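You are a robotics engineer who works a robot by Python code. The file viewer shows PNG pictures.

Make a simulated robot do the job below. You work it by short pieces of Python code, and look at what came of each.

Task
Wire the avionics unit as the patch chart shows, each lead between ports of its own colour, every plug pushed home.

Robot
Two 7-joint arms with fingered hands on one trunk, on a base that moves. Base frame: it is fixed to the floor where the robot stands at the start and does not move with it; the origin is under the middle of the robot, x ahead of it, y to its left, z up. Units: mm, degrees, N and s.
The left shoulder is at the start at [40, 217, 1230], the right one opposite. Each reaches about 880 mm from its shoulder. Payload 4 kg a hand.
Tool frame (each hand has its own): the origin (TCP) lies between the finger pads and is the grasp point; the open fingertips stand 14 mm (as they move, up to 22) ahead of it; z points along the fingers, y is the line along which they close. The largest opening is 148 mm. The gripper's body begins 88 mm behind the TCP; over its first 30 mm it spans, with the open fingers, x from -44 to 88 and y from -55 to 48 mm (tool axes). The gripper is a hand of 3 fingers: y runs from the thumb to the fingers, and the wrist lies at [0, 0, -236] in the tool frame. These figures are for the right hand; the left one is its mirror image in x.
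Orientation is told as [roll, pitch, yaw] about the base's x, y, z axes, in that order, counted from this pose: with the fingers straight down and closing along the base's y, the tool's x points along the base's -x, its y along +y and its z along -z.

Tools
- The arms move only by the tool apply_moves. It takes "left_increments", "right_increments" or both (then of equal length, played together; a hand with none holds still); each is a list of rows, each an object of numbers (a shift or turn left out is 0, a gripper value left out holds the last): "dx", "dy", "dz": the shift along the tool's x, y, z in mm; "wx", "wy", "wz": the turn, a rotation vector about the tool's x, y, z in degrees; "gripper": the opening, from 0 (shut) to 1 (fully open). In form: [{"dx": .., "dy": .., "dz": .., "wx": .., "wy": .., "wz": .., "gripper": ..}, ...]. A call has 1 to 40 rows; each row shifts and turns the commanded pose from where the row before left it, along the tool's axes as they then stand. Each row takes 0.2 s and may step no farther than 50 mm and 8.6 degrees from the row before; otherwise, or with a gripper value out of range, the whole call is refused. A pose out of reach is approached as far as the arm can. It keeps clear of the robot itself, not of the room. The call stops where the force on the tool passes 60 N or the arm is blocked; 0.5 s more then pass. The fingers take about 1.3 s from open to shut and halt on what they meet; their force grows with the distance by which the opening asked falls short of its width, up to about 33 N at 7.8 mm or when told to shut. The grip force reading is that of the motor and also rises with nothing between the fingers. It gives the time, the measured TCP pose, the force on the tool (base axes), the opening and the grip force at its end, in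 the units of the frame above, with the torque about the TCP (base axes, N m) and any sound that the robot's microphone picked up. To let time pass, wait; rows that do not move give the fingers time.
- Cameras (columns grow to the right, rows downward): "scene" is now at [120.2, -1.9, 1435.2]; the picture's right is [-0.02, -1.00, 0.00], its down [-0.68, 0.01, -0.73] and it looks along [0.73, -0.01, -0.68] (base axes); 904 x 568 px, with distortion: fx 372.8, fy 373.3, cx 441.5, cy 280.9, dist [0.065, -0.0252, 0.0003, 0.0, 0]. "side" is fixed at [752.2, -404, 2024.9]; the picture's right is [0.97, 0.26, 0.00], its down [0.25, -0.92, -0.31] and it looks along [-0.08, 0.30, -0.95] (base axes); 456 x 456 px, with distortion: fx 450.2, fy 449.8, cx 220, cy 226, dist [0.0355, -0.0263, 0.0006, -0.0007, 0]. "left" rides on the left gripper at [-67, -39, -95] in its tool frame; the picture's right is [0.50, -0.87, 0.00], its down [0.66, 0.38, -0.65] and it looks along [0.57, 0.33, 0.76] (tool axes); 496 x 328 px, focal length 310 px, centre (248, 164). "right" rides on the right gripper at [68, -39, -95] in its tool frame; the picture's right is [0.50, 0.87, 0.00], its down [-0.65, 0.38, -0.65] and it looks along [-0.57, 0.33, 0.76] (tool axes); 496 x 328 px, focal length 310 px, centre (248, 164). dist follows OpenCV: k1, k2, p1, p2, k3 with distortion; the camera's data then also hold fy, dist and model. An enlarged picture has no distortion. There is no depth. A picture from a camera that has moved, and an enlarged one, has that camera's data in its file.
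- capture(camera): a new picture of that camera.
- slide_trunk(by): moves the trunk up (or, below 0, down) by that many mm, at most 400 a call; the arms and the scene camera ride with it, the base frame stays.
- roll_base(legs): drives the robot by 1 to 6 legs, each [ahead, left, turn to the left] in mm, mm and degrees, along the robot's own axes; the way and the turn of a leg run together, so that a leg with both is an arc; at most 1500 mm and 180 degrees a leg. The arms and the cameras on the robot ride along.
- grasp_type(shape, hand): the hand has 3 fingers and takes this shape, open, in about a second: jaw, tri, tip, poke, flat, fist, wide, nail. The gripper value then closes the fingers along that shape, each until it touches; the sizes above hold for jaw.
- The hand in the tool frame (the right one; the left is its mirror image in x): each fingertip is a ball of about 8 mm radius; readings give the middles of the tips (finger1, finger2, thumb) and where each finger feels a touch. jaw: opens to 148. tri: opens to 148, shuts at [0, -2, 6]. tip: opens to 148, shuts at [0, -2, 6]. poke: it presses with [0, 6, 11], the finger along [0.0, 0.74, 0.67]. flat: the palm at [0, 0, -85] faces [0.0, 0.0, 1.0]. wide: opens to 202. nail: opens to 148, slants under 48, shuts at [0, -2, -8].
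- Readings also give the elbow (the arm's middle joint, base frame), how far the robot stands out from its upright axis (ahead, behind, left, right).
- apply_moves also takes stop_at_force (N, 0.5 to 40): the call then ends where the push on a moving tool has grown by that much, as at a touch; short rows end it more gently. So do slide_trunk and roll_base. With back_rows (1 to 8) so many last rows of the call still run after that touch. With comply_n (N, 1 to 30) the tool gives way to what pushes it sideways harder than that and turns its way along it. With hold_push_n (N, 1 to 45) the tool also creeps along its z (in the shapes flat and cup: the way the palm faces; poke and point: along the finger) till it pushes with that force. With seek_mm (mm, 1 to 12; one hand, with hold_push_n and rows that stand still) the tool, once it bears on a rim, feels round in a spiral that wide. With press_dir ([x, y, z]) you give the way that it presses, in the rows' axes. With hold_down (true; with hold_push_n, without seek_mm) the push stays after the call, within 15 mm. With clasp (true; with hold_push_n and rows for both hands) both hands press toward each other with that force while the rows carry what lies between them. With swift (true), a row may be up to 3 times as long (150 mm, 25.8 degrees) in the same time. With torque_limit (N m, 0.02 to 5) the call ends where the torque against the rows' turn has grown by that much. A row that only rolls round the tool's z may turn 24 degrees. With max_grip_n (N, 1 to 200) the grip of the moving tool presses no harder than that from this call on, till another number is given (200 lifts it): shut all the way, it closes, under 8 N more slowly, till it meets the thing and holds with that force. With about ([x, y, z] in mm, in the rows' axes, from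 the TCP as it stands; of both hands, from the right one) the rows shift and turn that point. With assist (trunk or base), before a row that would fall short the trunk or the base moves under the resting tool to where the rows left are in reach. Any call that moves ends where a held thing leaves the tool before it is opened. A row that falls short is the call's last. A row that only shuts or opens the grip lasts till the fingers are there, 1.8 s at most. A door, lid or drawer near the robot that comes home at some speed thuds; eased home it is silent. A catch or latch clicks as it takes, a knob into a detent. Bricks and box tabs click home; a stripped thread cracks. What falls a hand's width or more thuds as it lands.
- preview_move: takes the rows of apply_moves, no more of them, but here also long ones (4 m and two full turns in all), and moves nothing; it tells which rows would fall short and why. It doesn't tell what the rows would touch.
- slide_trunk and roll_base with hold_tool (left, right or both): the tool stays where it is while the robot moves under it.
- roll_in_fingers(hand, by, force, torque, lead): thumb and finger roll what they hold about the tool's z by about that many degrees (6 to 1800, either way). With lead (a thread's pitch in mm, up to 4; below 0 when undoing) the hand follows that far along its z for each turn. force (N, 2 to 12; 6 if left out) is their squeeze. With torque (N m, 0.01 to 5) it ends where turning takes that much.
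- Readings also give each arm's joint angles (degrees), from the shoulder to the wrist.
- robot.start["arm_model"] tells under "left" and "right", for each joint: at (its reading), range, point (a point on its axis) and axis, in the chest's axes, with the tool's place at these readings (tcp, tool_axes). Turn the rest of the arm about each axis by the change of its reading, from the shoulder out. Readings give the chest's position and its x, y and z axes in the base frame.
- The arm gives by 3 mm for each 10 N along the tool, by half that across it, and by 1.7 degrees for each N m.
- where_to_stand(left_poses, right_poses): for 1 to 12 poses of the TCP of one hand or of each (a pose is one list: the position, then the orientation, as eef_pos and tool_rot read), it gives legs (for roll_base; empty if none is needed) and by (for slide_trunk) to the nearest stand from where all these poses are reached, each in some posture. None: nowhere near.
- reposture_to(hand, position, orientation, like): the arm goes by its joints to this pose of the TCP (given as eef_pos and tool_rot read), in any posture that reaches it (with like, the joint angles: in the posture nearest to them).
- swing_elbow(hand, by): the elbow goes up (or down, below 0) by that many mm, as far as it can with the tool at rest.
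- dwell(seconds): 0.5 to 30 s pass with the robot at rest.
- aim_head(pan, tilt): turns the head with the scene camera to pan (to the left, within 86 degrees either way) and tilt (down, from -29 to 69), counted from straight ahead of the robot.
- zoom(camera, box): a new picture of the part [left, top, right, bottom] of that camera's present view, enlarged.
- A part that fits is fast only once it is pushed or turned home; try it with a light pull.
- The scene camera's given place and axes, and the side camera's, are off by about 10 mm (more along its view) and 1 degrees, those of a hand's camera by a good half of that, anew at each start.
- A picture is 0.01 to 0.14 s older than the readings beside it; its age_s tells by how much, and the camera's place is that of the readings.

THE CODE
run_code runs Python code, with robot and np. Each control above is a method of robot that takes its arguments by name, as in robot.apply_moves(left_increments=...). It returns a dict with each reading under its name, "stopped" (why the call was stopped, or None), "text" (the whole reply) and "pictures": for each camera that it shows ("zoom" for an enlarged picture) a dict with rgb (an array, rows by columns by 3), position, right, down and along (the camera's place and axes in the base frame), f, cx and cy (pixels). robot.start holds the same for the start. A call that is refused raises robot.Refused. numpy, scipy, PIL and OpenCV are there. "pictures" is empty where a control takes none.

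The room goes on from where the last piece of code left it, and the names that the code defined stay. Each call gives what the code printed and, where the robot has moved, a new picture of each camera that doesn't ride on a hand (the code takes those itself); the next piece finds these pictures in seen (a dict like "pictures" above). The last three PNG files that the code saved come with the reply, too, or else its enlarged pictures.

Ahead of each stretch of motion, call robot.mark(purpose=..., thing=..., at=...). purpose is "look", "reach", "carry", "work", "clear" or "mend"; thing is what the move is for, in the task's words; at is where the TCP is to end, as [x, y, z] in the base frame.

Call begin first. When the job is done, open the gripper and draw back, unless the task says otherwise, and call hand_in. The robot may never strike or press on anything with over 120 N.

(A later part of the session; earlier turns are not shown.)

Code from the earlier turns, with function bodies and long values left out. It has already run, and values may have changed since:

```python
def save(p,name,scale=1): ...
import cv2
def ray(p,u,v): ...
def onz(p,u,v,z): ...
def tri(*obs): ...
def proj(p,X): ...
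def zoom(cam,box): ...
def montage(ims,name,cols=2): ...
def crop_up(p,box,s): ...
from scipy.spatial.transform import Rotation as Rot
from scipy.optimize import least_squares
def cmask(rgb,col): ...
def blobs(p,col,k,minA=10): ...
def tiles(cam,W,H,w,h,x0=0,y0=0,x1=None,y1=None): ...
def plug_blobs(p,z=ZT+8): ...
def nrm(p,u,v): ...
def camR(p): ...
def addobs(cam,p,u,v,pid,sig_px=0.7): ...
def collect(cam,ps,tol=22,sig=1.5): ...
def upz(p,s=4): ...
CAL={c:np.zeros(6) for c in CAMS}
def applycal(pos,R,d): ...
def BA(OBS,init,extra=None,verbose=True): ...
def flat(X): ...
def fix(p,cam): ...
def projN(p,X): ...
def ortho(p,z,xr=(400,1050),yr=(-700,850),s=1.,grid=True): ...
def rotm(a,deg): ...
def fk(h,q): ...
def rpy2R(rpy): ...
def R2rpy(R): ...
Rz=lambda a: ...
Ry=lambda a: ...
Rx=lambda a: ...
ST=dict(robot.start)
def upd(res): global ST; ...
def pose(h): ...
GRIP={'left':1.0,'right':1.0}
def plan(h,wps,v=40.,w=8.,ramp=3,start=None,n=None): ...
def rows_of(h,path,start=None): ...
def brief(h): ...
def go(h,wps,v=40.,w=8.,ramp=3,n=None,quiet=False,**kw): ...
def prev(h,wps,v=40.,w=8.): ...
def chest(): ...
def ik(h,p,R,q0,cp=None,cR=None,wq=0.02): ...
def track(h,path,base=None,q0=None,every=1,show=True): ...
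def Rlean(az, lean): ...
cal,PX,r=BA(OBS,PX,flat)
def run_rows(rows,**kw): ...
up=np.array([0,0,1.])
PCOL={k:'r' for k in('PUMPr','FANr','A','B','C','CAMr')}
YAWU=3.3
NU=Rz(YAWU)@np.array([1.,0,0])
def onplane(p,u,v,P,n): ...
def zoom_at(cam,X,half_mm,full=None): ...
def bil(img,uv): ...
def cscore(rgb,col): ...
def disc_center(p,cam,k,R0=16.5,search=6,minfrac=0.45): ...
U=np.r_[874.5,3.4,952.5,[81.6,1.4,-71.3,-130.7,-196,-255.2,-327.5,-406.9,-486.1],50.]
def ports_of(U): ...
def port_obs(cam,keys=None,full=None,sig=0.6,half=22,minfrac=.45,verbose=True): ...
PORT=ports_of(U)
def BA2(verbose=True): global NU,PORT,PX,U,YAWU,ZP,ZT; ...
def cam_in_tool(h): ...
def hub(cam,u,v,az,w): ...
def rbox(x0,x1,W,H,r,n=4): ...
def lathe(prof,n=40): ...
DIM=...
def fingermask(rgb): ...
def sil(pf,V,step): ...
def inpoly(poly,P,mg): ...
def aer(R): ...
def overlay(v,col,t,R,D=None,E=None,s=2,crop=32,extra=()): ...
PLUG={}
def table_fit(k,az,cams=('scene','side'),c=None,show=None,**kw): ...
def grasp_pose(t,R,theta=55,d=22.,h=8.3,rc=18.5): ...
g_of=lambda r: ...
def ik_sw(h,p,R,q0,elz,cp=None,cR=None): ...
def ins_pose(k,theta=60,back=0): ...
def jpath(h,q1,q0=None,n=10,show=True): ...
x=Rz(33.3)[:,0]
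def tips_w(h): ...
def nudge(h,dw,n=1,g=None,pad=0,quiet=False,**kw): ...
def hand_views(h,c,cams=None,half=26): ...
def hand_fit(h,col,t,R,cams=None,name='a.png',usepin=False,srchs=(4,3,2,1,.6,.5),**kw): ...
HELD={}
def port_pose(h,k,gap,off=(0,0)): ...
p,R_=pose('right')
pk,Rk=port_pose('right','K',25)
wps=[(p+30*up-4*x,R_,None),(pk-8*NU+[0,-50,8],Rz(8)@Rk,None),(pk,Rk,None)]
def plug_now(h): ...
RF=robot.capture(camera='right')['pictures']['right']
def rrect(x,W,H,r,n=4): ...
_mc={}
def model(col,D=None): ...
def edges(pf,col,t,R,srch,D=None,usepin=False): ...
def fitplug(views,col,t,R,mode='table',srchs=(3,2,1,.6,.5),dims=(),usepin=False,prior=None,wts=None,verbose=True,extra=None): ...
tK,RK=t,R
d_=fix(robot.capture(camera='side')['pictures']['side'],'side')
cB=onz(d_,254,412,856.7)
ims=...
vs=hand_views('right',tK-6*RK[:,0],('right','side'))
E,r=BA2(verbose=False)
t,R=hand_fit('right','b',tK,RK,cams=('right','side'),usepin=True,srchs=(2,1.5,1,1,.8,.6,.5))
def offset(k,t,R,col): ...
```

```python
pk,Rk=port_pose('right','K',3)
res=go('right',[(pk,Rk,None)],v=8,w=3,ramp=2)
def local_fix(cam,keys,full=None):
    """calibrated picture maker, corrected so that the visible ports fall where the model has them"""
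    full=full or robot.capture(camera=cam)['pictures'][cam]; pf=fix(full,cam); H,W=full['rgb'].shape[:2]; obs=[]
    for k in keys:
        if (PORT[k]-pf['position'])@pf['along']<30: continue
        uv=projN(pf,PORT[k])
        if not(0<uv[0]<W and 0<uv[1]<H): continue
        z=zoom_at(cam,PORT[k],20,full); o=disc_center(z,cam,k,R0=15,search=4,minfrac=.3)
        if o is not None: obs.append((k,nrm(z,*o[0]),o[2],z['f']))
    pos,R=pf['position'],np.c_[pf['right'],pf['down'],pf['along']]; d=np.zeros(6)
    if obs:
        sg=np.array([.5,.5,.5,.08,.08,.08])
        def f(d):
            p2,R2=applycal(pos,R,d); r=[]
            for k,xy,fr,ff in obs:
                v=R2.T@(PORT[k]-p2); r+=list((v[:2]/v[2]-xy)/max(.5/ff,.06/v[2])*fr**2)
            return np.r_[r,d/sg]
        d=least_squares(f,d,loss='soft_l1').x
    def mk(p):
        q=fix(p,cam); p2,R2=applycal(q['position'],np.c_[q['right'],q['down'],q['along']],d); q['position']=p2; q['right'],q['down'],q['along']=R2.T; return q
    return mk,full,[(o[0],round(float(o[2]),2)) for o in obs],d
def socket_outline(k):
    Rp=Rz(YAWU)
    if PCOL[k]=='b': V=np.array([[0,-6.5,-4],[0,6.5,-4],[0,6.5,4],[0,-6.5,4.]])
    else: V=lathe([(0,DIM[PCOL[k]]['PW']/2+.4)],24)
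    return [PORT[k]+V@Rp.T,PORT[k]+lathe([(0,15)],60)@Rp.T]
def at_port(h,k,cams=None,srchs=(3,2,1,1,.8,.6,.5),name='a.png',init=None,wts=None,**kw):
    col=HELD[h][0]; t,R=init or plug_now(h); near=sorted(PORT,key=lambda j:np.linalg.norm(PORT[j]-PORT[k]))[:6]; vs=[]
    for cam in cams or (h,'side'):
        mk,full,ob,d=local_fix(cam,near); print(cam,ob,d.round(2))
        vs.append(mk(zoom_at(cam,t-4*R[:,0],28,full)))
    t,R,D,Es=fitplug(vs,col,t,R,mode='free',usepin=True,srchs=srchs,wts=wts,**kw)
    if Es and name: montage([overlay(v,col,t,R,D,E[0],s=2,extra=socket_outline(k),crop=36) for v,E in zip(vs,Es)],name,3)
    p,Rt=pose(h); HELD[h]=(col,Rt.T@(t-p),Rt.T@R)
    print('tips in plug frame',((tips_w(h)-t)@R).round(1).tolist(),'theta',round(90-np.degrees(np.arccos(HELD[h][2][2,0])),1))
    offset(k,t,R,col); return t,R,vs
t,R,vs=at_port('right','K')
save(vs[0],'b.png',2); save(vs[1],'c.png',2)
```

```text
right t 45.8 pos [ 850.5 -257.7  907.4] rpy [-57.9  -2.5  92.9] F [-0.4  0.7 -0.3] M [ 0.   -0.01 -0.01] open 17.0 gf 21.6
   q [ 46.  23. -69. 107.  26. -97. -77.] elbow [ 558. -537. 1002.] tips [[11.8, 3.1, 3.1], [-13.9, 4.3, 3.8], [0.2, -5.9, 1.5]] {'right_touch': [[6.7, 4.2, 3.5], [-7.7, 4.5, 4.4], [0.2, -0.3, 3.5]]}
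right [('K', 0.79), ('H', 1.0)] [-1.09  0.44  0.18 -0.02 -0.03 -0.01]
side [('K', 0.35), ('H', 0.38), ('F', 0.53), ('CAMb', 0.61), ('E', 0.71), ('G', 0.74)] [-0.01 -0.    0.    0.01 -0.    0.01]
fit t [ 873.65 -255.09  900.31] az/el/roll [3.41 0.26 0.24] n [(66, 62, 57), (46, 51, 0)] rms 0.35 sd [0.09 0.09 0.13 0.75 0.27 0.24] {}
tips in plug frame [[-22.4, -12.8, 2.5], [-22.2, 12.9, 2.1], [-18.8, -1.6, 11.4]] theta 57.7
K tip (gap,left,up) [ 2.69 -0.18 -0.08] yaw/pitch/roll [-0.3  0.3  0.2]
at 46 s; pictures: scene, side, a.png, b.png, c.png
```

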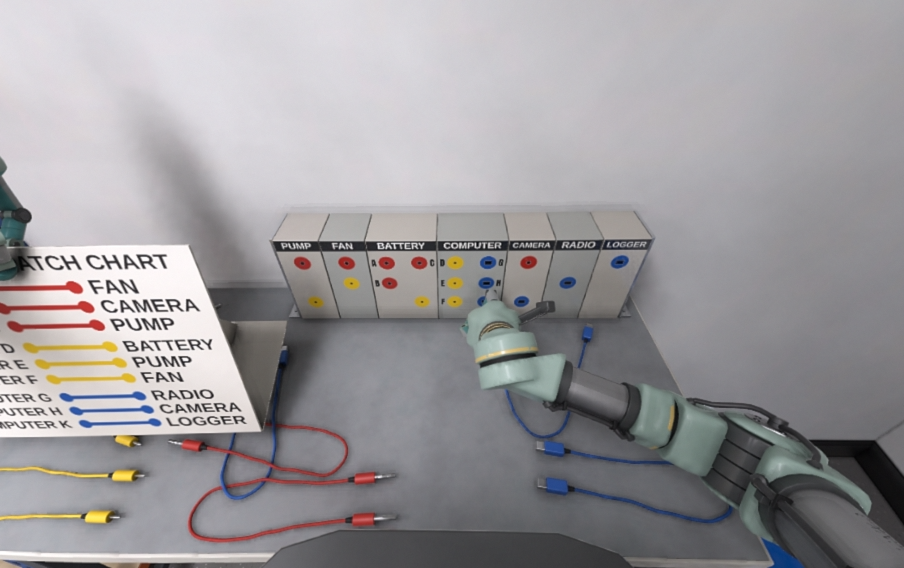

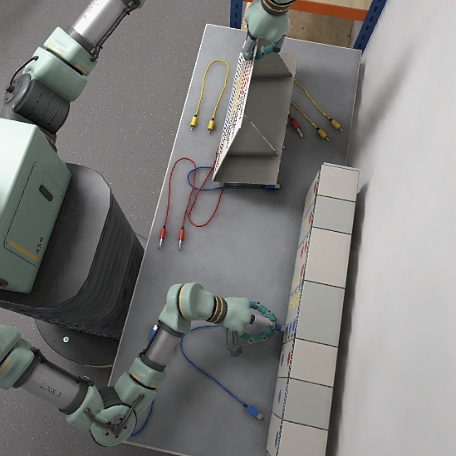

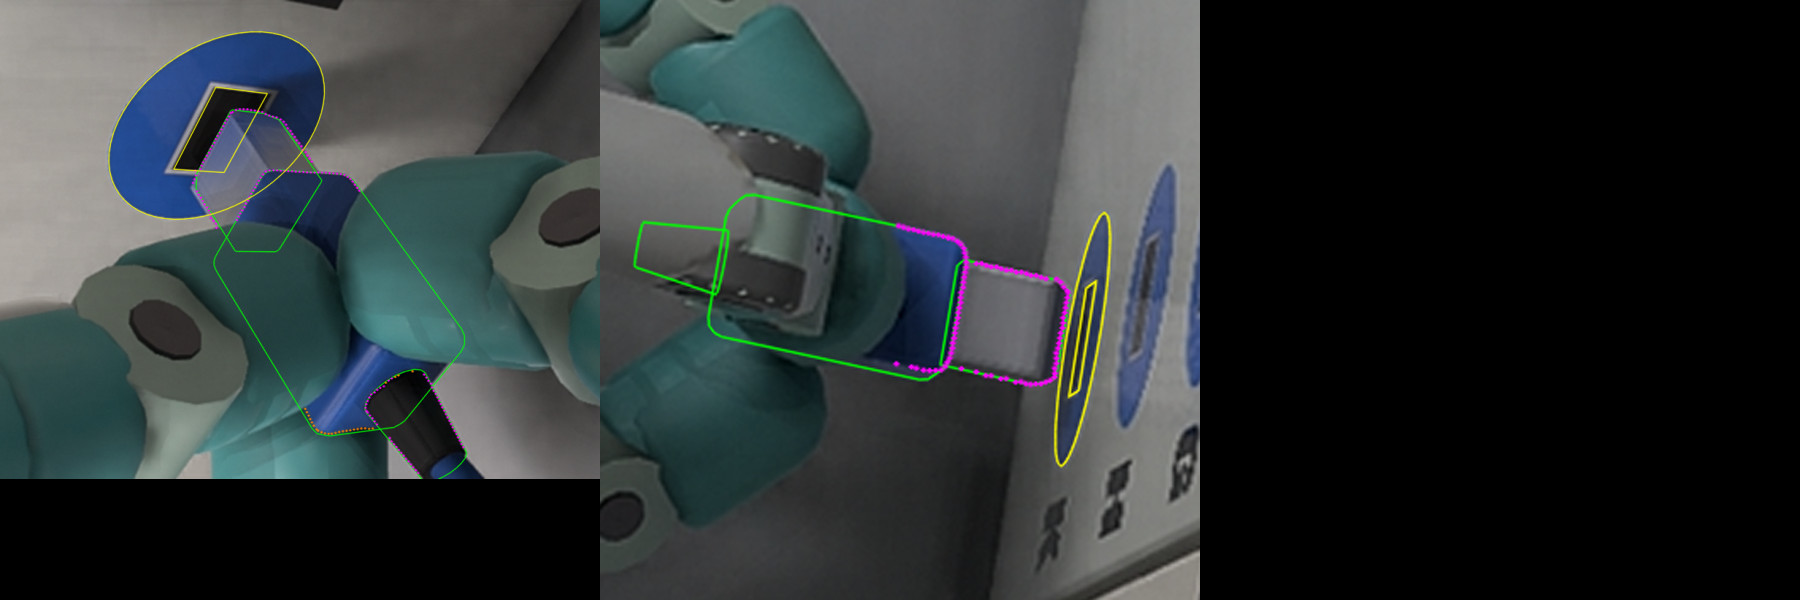

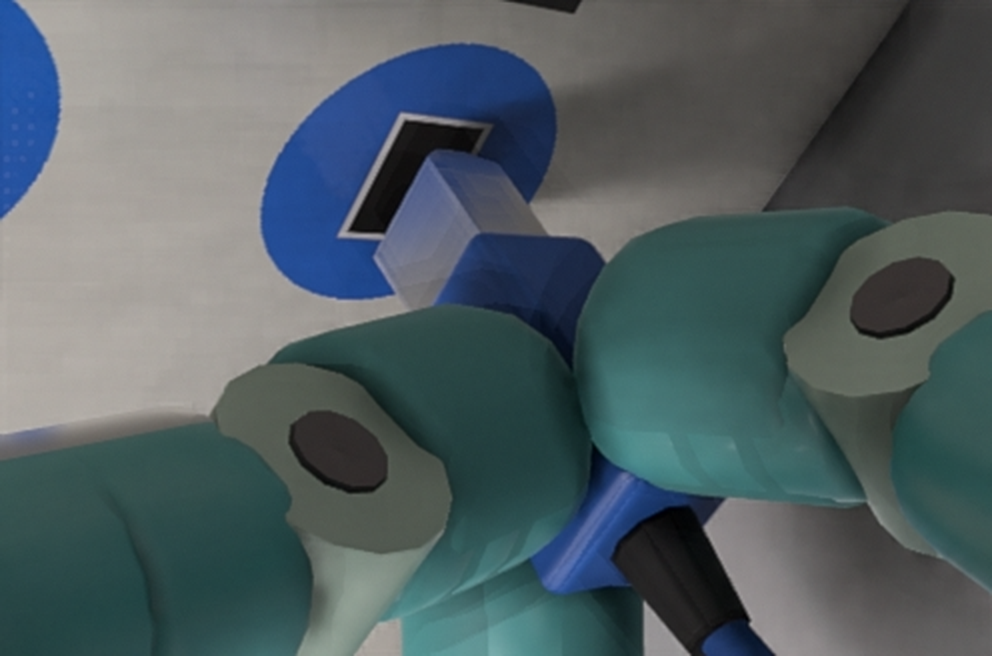

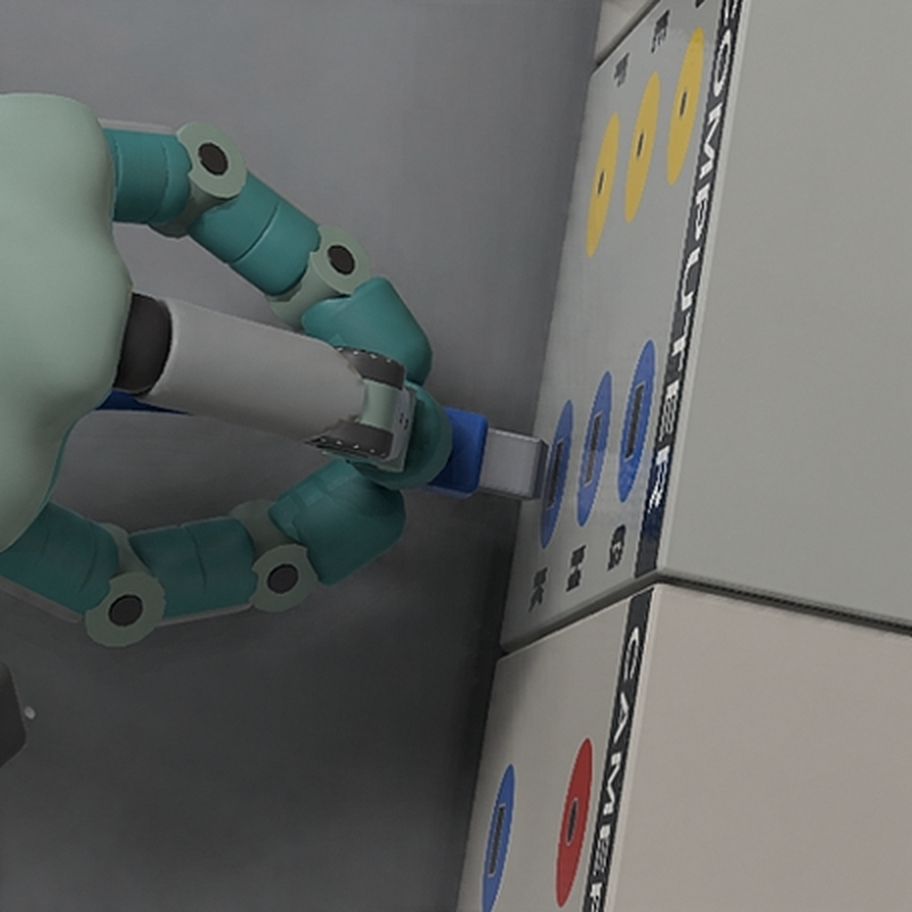

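```python
robot.mark(purpose='work',thing='push blue plug home in COMPUTER K',at=(pose('right')[0]+16*NU).round().tolist())
p_before=pose('right')[0]
res=nudge('right',18*NU+[0,.2,.1],n=10,stop_at_force=20,pad=2)
print('advance',(Rz(YAWU).T@(pose('right')[0]-p_before)).round(1), ST.get('right_mean force'))
t,R,vs=at_port('right','K',srchs=(3,2,1,.6))
save(vs[0],'b.png',2); save(vs[1],'c.png',2)
```

```text
right t 48.6 pos [ 863.  -256.6  907.6] rpy [-57.7  -2.4  93. ] F [-11.5  -1.7   2.2] M [-0.03  0.02  0.  ] open 17.7 gf 21.7
   q [ 48.  22. -70. 104.  27. -94. -78.] elbow [ 560. -531. 1008.] tips [[12.2, 4.2, 3.3], [-13.2, 5.1, 3.9], [0.2, -5.9, 1.5]] {'right_touch': [[7.3, 4.8, 4.5], [-8.0, 5.0, 2.9], [0.6, -0.6, 4.0]]}
advance [12.5  0.3  0.2] [-11.14, -1.07, 1.9]
right [('K', 0.56), ('H', 1.0)] [-0.97 -1.4   0.1   0.04 -0.03 -0.01]
side [('H', 0.69), ('F', 0.47), ('CAMb', 0.65), ('E', 0.6), ('G', 0.82)] [-0.   -0.    0.    0.01 -0.    0.01]
fit t [ 884.85 -254.18  900.34] az/el/roll [2.38 3.82 1.46] n [(54, 22, 51), (52, 47, 0)] rms 0.39 sd [0.11 0.11 0.14 1.1  0.47 0.35] {}
tips in plug frame [[-21.1, -13.4, 3.2], [-21.4, 12.0, 2.5], [-16.7, -1.5, 12.6]] theta 53.9
K tip (gap,left,up) [-8.52 -0.22  0.76] yaw/pitch/roll [-1.3  3.8  1.5]
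at 49 s; pictures: scene, side, a.png, b.png, c.png
```

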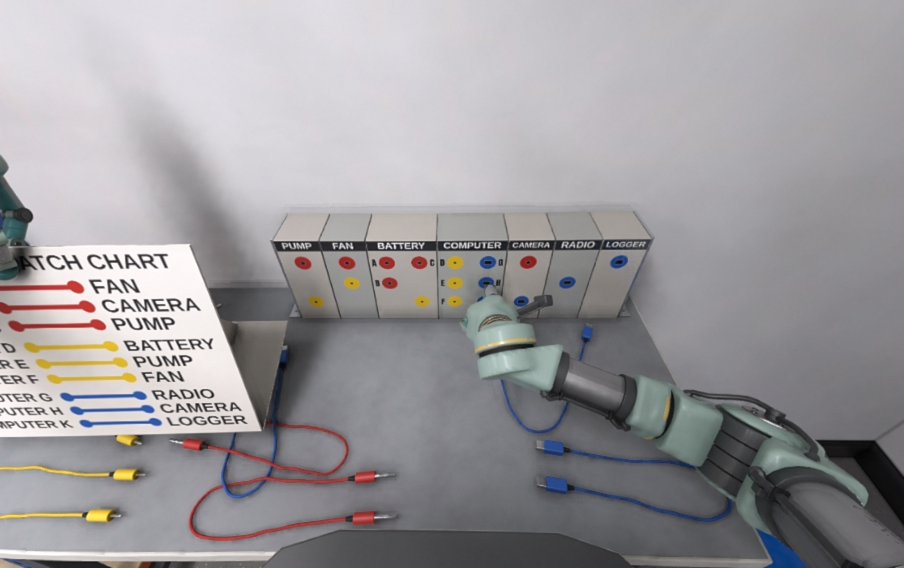

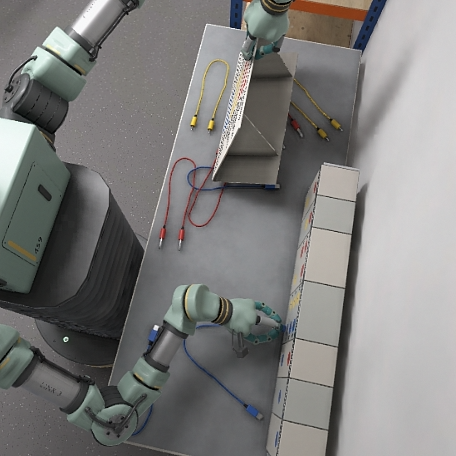

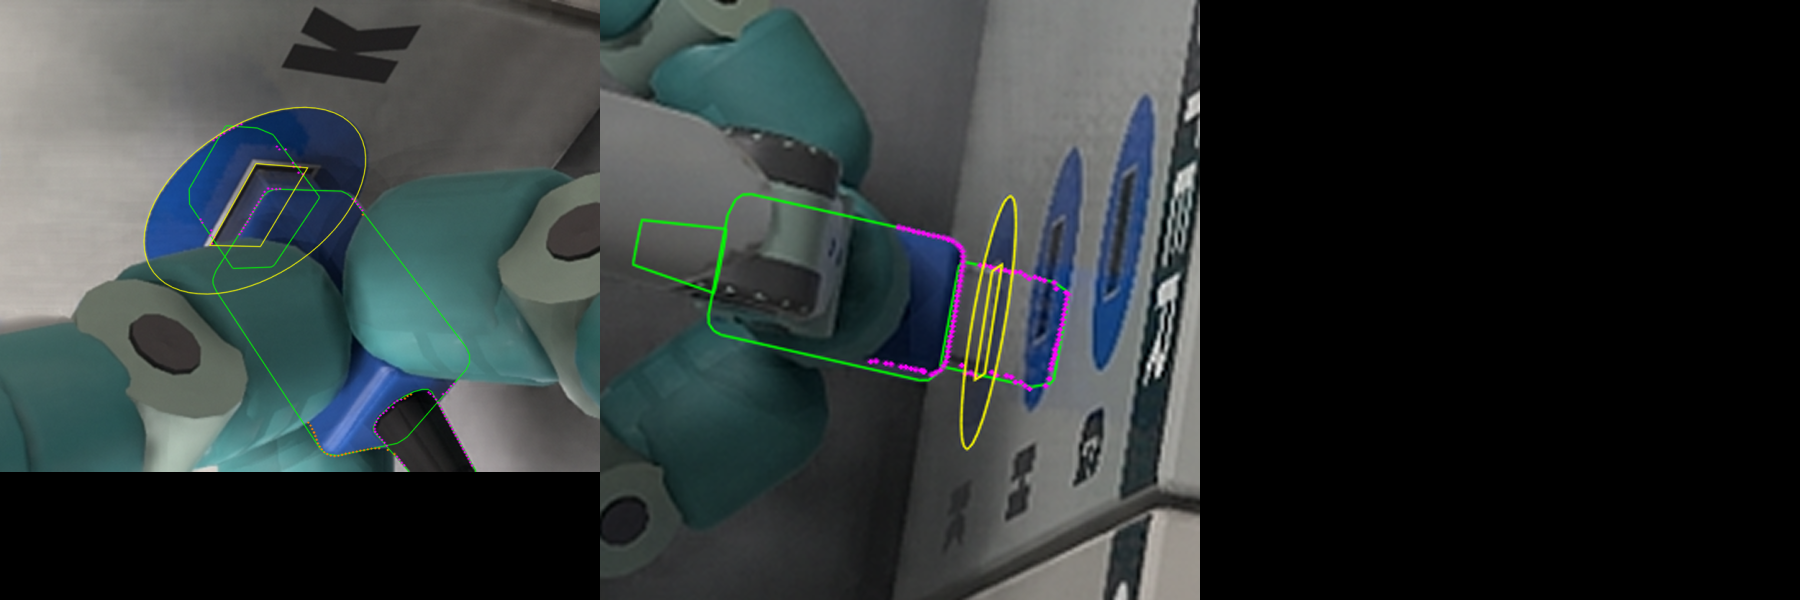

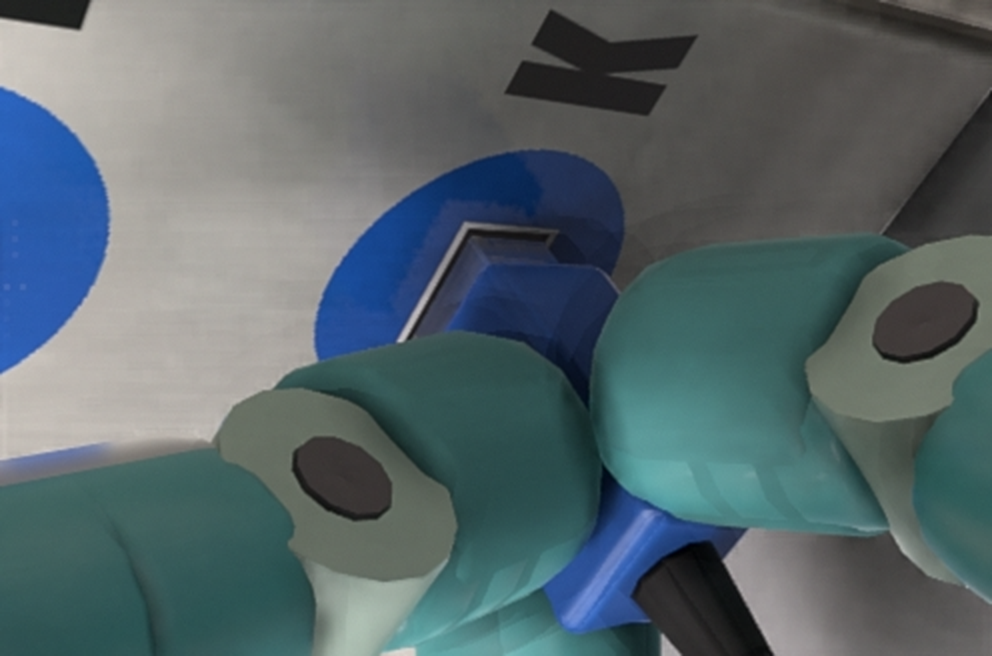

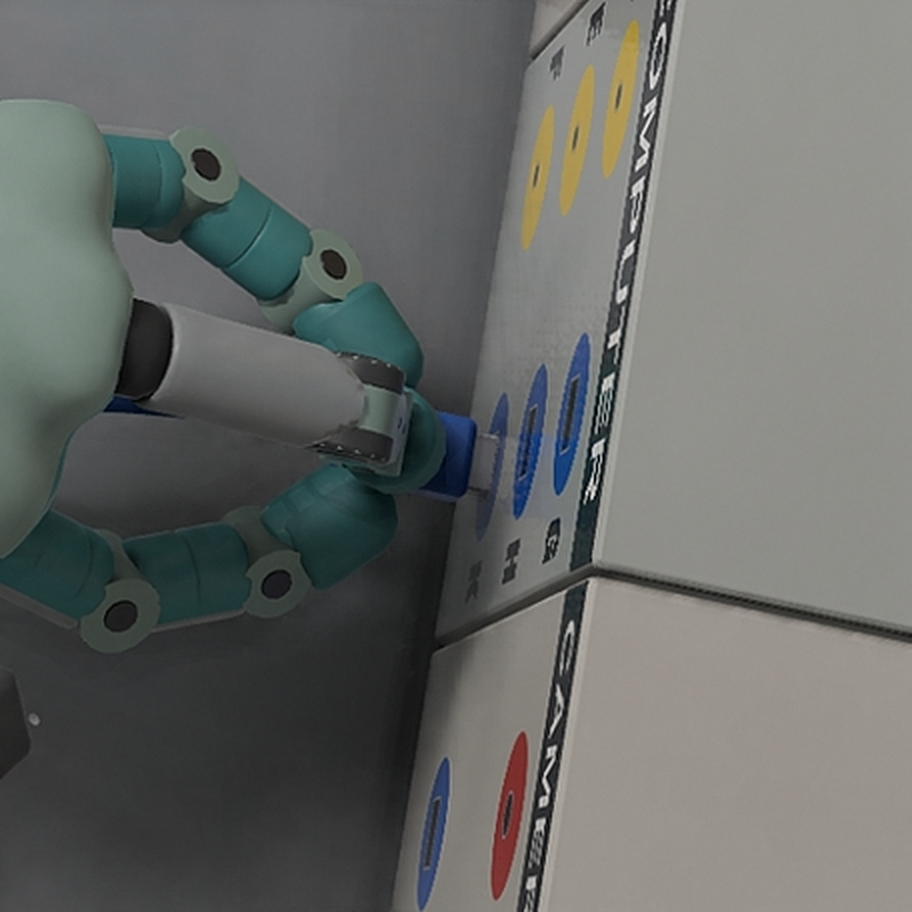

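```python
res=nudge('right',9*NU,n=7,stop_at_force=14,pad=2)
print('advance',(Rz(YAWU).T@(pose('right')[0]-p_before)).round(1), ST.get('right_mean force'))
t,R,vs=at_port('right','K',srchs=(3,2,1.2,1.1))
save(vs[0],'b.png',2); save(vs[1],'c.png',2)
```

```text
STOP: None ['heard: snap']
right t 50.9 pos [ 872.6 -255.9  908.6] rpy [-57.6  -2.5  93.1] F [-15.5  -2.1   2.7] M [-0.03  0.03  0.01] open 19.2 gf 21.9
   q [ 49.  22. -70. 102.  27. -92. -79.] elbow [ 569. -530. 1011.] tips [[13.3, 3.2, 3.3], [-13.2, 4.0, 3.4], [0.1, -4.3, -0.7]] {'right_touch': [[7.5, 2.9, 2.9], [-7.9, 3.5, 3.5], [0.8, 0.2, 3.1]]}
advance [22.2  0.4  1.2] [-15.81, -2.08, 2.44]
right [('H', 0.75), ('F', 0.47)] [ 0.35  0.62  0.25 -0.02  0.    0.  ]
side [('H', 0.6), ('F', 0.47), ('CAMb', 0.64), ('E', 0.65), ('G', 0.83)] [-0.   -0.01  0.    0.01 -0.    0.01]
fit t [ 896.22 -256.18  904.01] az/el/roll [-13.28  23.65   4.28] n [(60, 0, 9), (32, 0, 1)] rms 0.63 sd [0.25 0.18 0.32 1.67 0.99 0.6 ] {}
tips in plug frame [[-17.0, -16.8, 8.2], [-24.0, 8.7, 9.8], [-16.1, -3.7, 16.7]] theta 31.4
K tip (gap,left,up) [-18.15  -6.12   8.78] yaw/pitch/roll [-16.9  23.7   4.3]
at 51 s; pictures: scene, side, a.png, b.png, c.png
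```

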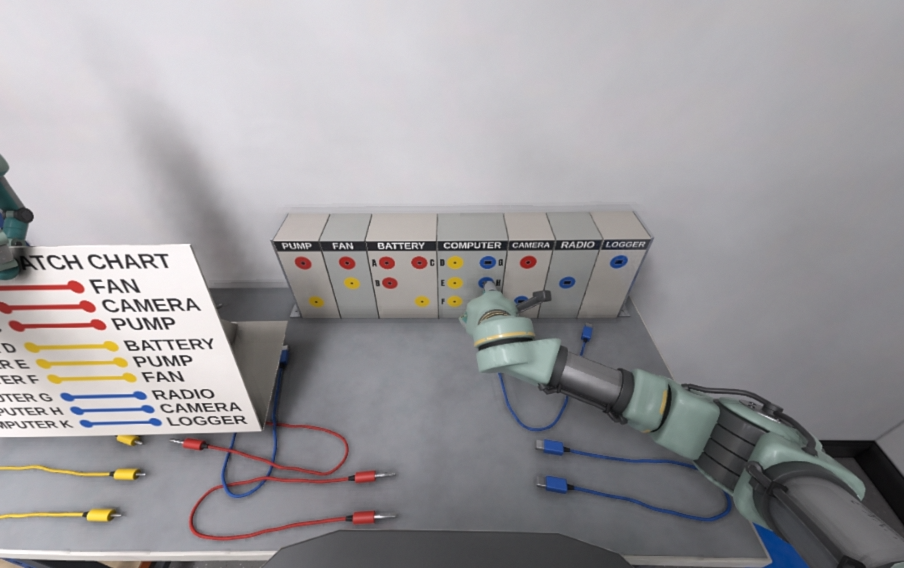

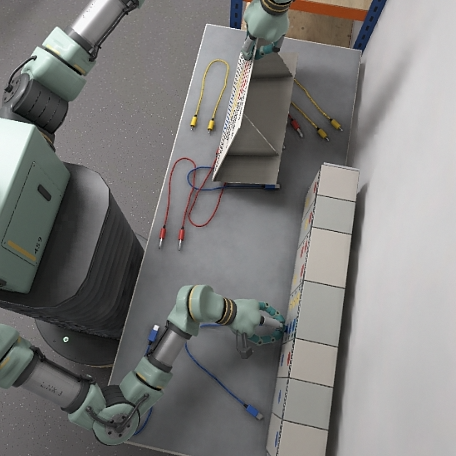

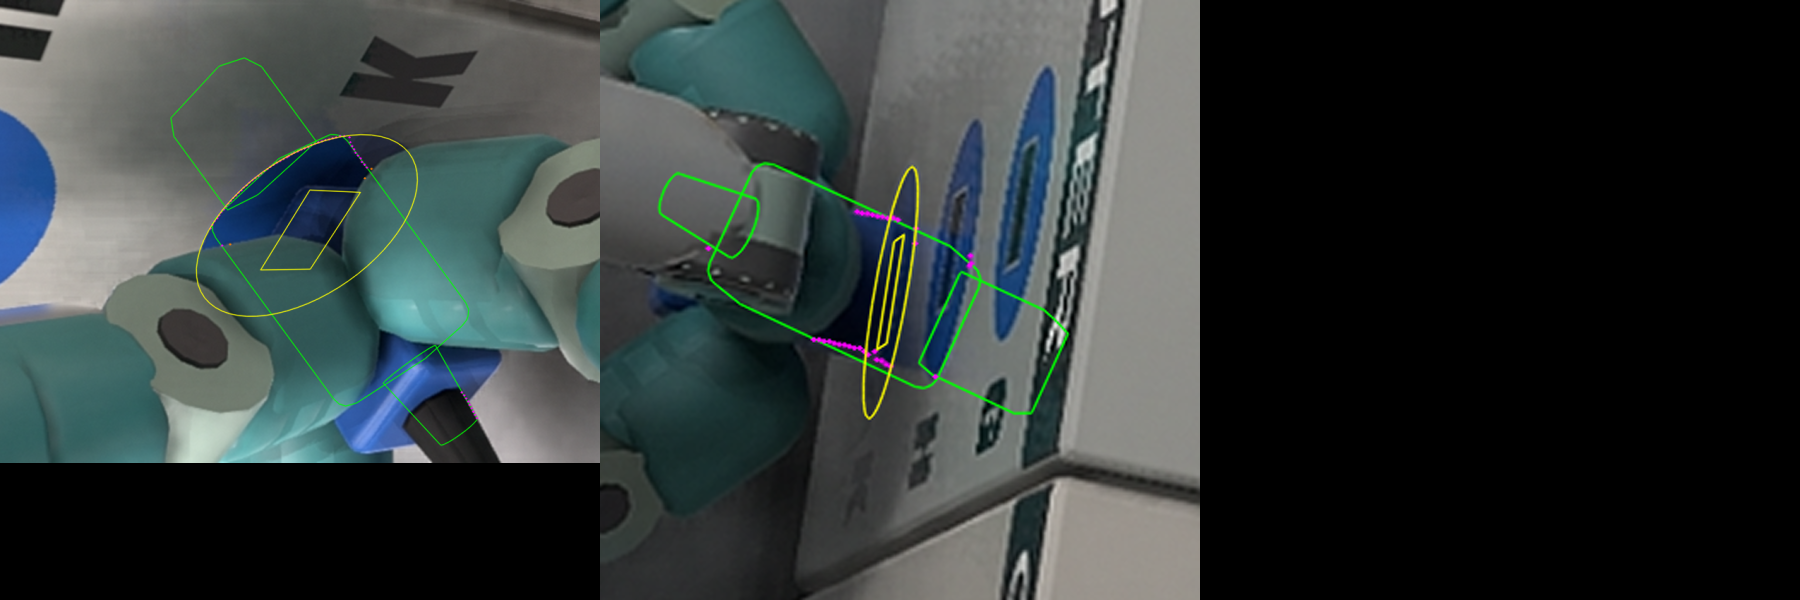

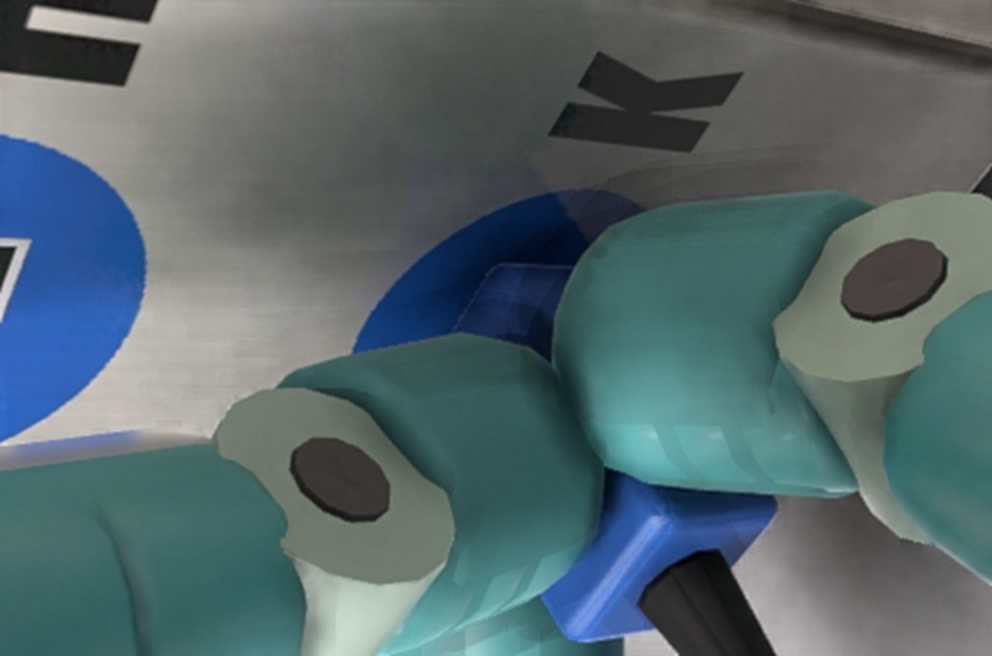

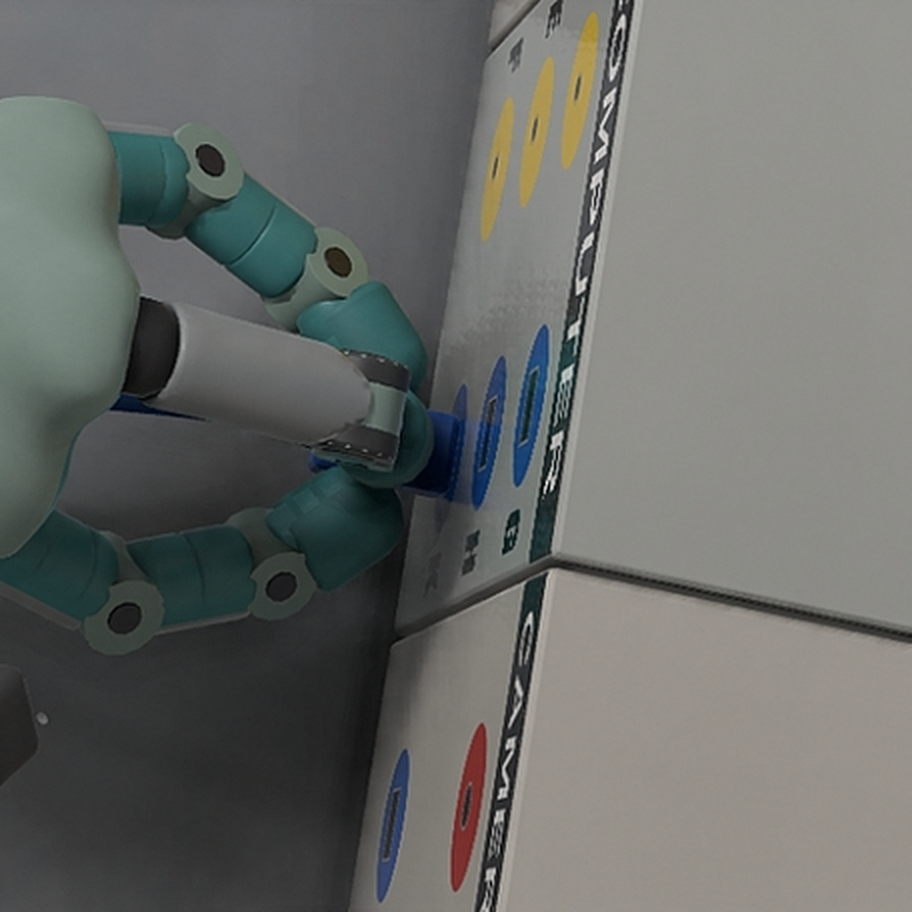

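```python
robot.mark(purpose='work',thing='light pull on the plug in COMPUTER K',at=(pose('right')[0]-3*NU).round().tolist())
res=nudge('right',-8.5*NU,n=4,pad=3)
print('advance',(Rz(YAWU).T@(pose('right')[0]-p_before)).round(1), ST.get('right_mean force'))
def seat_view(k,cams,name='a.png',col=None):
    col=col or PCOL[k]; near=sorted(PORT,key=lambda j:np.linalg.norm(PORT[j]-PORT[k]))[:6]; ims=[]
    for cam in cams:
        mk,full,ob,d=local_fix(cam,[j for j in near if j not in DONE and j!=k]); v=mk(zoom_at(cam,PORT[k]-14*NU,28,full))
        ims.append(overlay(v,col,PORT[k],Rz(YAWU),s=2,crop=40))
    if name: montage(ims,name,3)
    return ims
DONE=[]
_=seat_view('K',('right','side'))
```

```text
right t 52.3 pos [ 869.6 -256.4  907.6] rpy [-57.9  -2.5  92.9] F [1.  2.2 1.7] M [ 0.02 -0.01  0.  ] open 18.4 gf 21.6
   q [ 48.  22. -70. 103.  26. -93. -78.] elbow [ 566. -534. 1009.] tips [[13.2, 1.7, 3.0], [-13.3, 3.4, 3.1], [0.7, -4.7, 0.5]] {'right_touch': [[8.0, 1.9, 2.9], [-7.6, 3.6, 3.4], [1.0, -0.8, 3.0]]}
advance [19.1  0.1  0.2] [0.49, 1.98, 0.69]
at 52 s; pictures: scene, side, a.png
```

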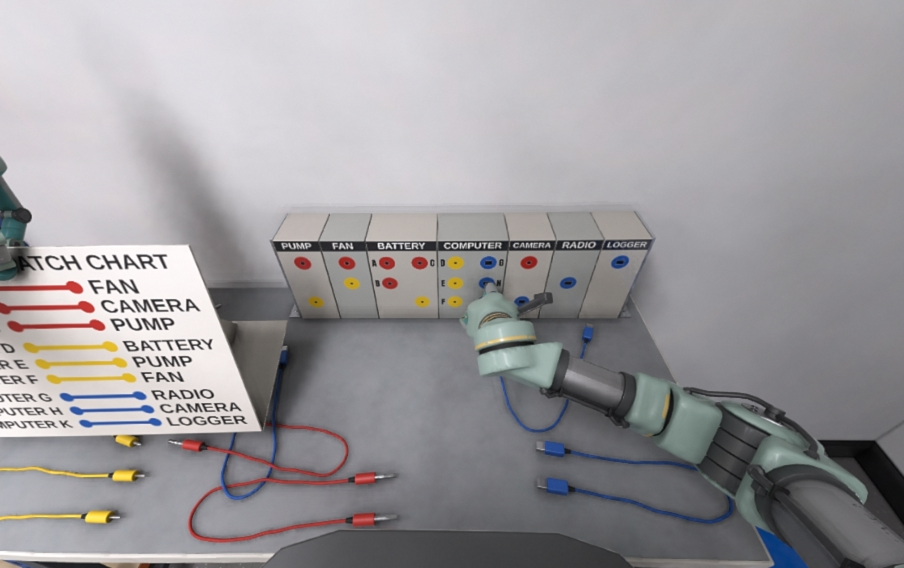

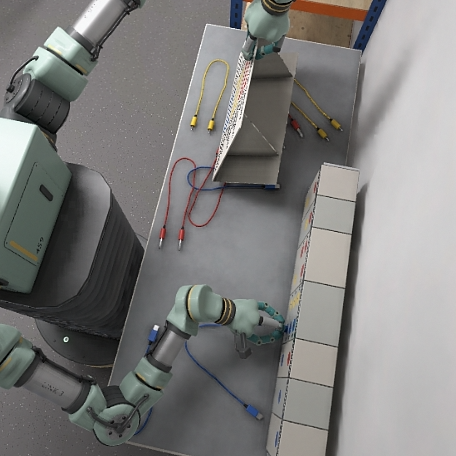

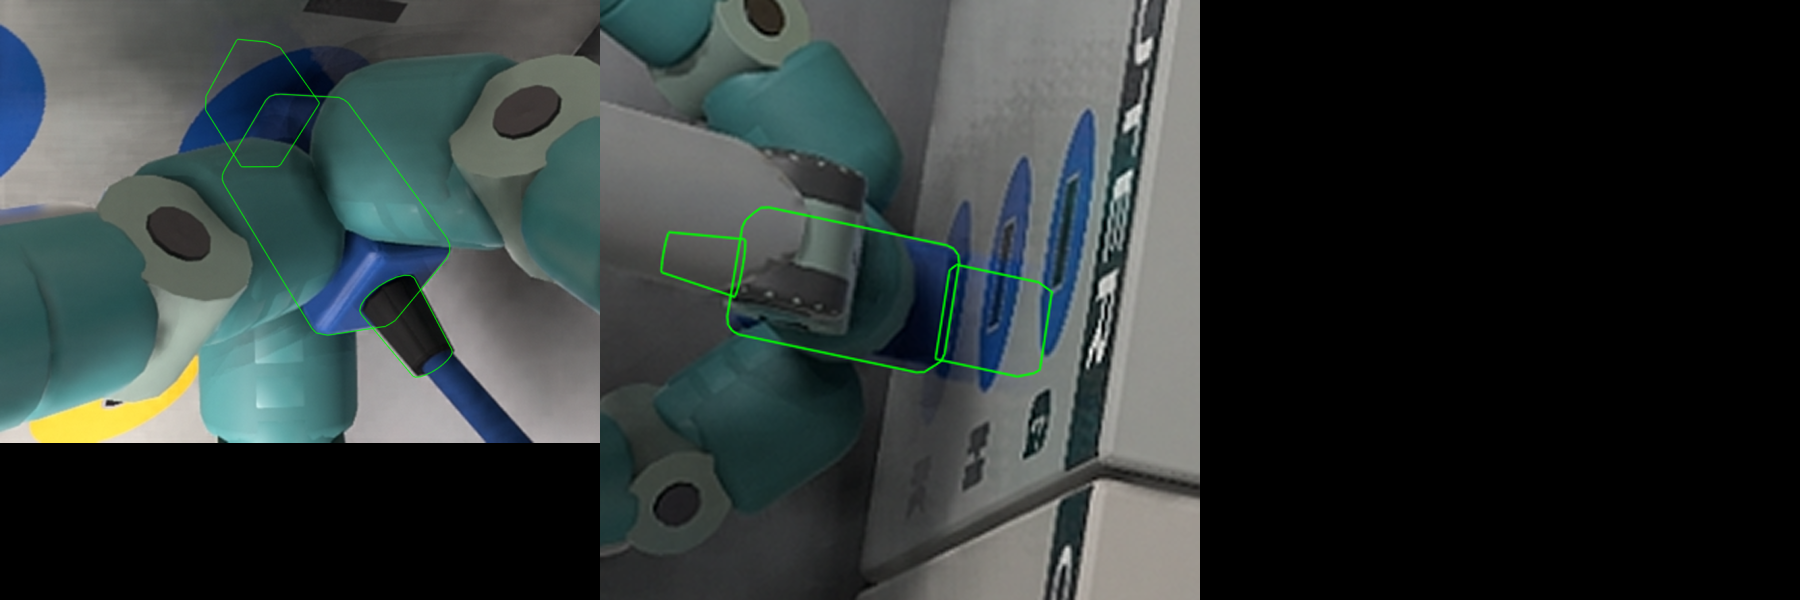

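```python
res=nudge('right',-2*NU,n=2,pad=3)
print('advance',(Rz(YAWU).T@(pose('right')[0]-p_before)).round(1), ST.get('right_mean force'))
_=seat_view('K',('right','side'))
ims=table_fit('B3b',-13.6,('scene','side'),c=PLUG['B3b'][0]-14*PLUG['B3b'][1][:,0],srchs=(4,3,2,1,.6,.5))
```

```text
right t 53.4 pos [ 868.1 -256.4  907.4] rpy [-58.   -2.4  92.9] F [3.6 2.3 0.3] M [ 0.04 -0.02  0.01] open 18.0 gf 21.5
   q [ 48.  22. -69. 103.  26. -93. -78.] elbow [ 565. -532. 1009.] tips [[13.2, 1.7, 3.0], [-13.3, 3.4, 3.1], [0.7, -4.7, 0.5]] {'right_touch': [[7.5, 2.3, 2.8], [-7.5, 2.6, 3.6], [1.0, -0.1, 2.2]]}
advance [17.6  0.2  0. ] [3.93, 2.19, 0.31]
fit t [ 869.28 -460.51  856.66] az/el/roll [-23.85   0.     0.  ] n [(162, 0, 39), (134, 0, 37)] rms 0.34 sd [0.09 0.04 0.13 0.01 0.01 0.19] {}
at 53 s; pictures: scene, side, a.png
```

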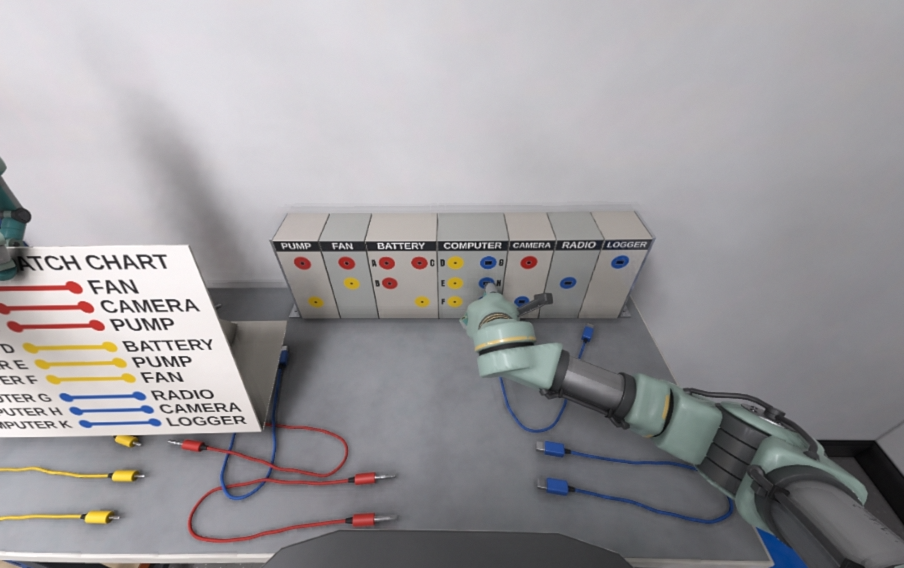

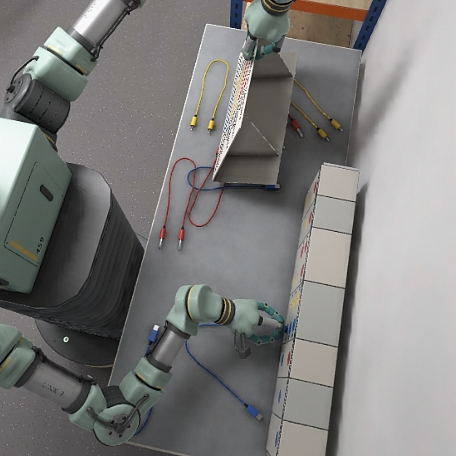

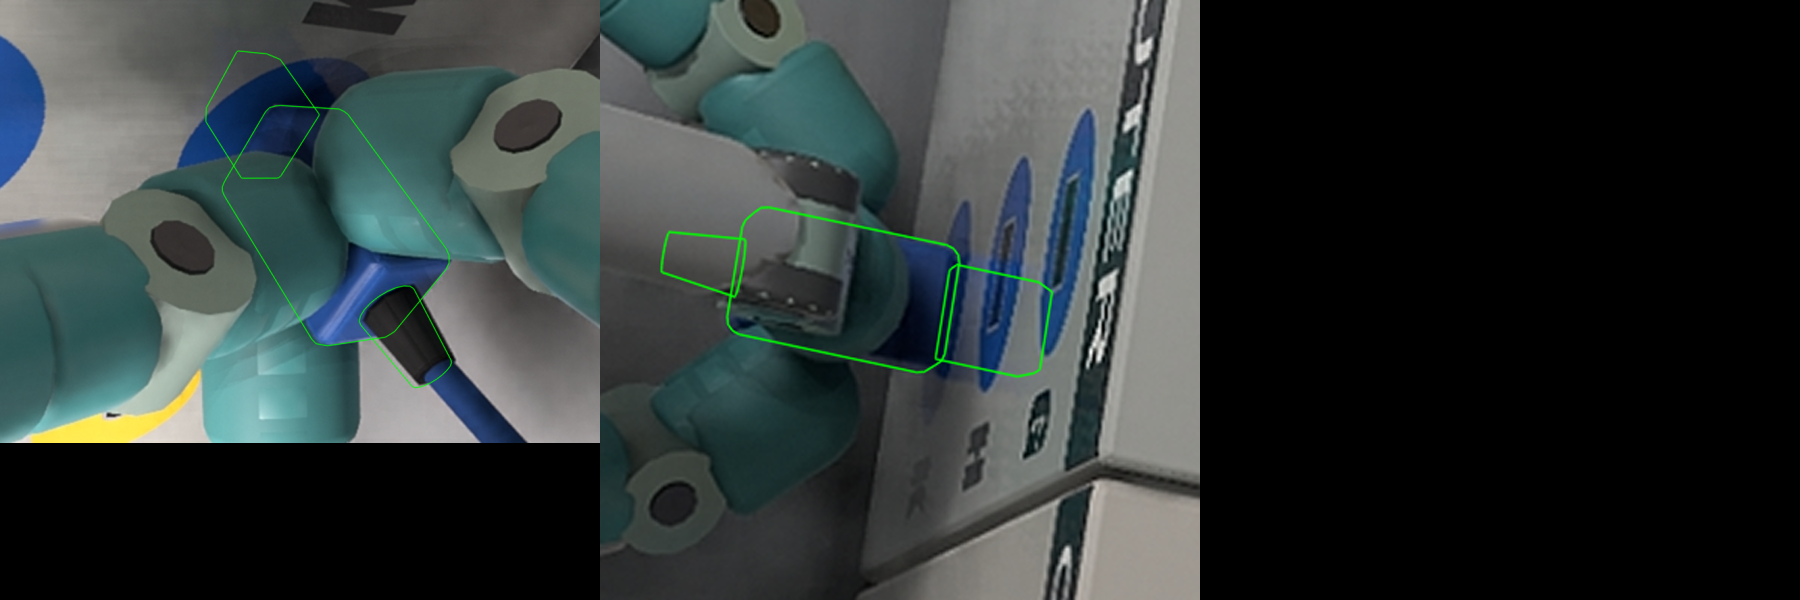

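```python
DONE.append('K'); ZT=849.7
def hover_pose(k,theta=55,hh=21.,d=26.):
    return grasp_pose(*PLUG[k],theta=theta,d=d,h=hh,rc=24)
def release(h,k,nextwps,v=30,w=7):
    p,R=pose(h); robot.mark(purpose='clear',thing='plug in '+k,at=(p-45*NU+25*up).round().tolist())
    d=R.T@(-3*NU)
    rows=[dict(dx=0.,gripper=g_of(20)),dict(dx=d[0],dy=d[1],dz=d[2],gripper=g_of(24))]
    GRIP[h]=g_of(24); st=(p-3*NU,R)
    path=plan(h,[(p-22*NU+6*up,R,None)]+nextwps,v=v,w=w,start=st)
    res=run_rows({h:rows+rows_of(h,path,st)}); brief(h); return res
hp,hR=hover_pose('B3b'); p,R_=pose('right')
wps=[(p-48*NU+[0,-25,28],R_,None),(hp-25*PLUG['B3b'][1][:,0]+[0,20,40],hR,None),(hp,hR,None)]
track('right',plan('right',wps),every=4)
res=release('right','COMPUTER K',wps)
robot.mark(purpose='reach',thing='blue lead (COMPUTER K - LOGGER), second plug',at=grasp_pose(*PLUG['B3b'])[0].round().tolist())
def refit(k,cams,**kw):
    t,R=PLUG[k]; t=np.r_[t[:2],ZT+7]
    ims=table_fit(k,aer(R)[0],cams,c=t-14*Rz(aer(R)[0])[:,0],srchs=(5,4,3,2,1,.6,.5),prior=[20,20,1.,.01,.01,30],**kw); return ims
ims=refit('B3b',('right','scene','side')); ims+=seat_view('K',('scene','side'),name=None); montage(ims,'a.png',3)
t,R=PLUG['B3b']; print('tips in plug frame',((tips_w('right')-t)@R).round(1))
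```

```text
0 [ 861. -258.  912.] [ 48.  22. -69. 104.  27. -94. -78.] err 0.0 elbow [ 565. -534. 1006.]
4 [ 821. -349.  933.] [  41.   28.  -59.  117.   35. -117.  -69.] err 0.0 elbow [ 532. -570.  988.]
8 [ 843. -448.  891.] [  38.   33.  -56.  108.   32. -113.  -65.] err 0.0 elbow [ 514. -601.  990.]
9 [ 847. -451.  884.] [  38.   33.  -57.  107.   31. -111.  -65.] err 0.0 elbow [ 514. -602.  991.]
right t 57.9 pos [ 846.2 -450.9  883.4] rpy [-54.9   0.   66.2] F [ 0.9  0.2 -0.4] M [ 0.03  0.04 -0.02] open 32.7 gf 0.0
   q [  38.   34.  -56.  108.   32. -112.  -65.] elbow [ 510. -606.  992.] tips [[21.1, 12.0, 6.6], [-20.4, 10.5, 4.7], [0.2, -23.4, 6.3]] {}
fit t [ 868.82 -459.98  857.09] az/el/roll [-24.05   0.    -0.  ] n [(143, 0, 23), (0, 0, 0), (0, 0, 0)] rms 0.28 sd [0.11 0.12 0.17 0.01 0.01 0.19] {}
tips in plug frame [[-25.8 -22.   12.7]
 [-26.6  19.5  15. ]
 [ -5.7  -1.   41.8]]
at 58 s; pictures: scene, side, a.png
```

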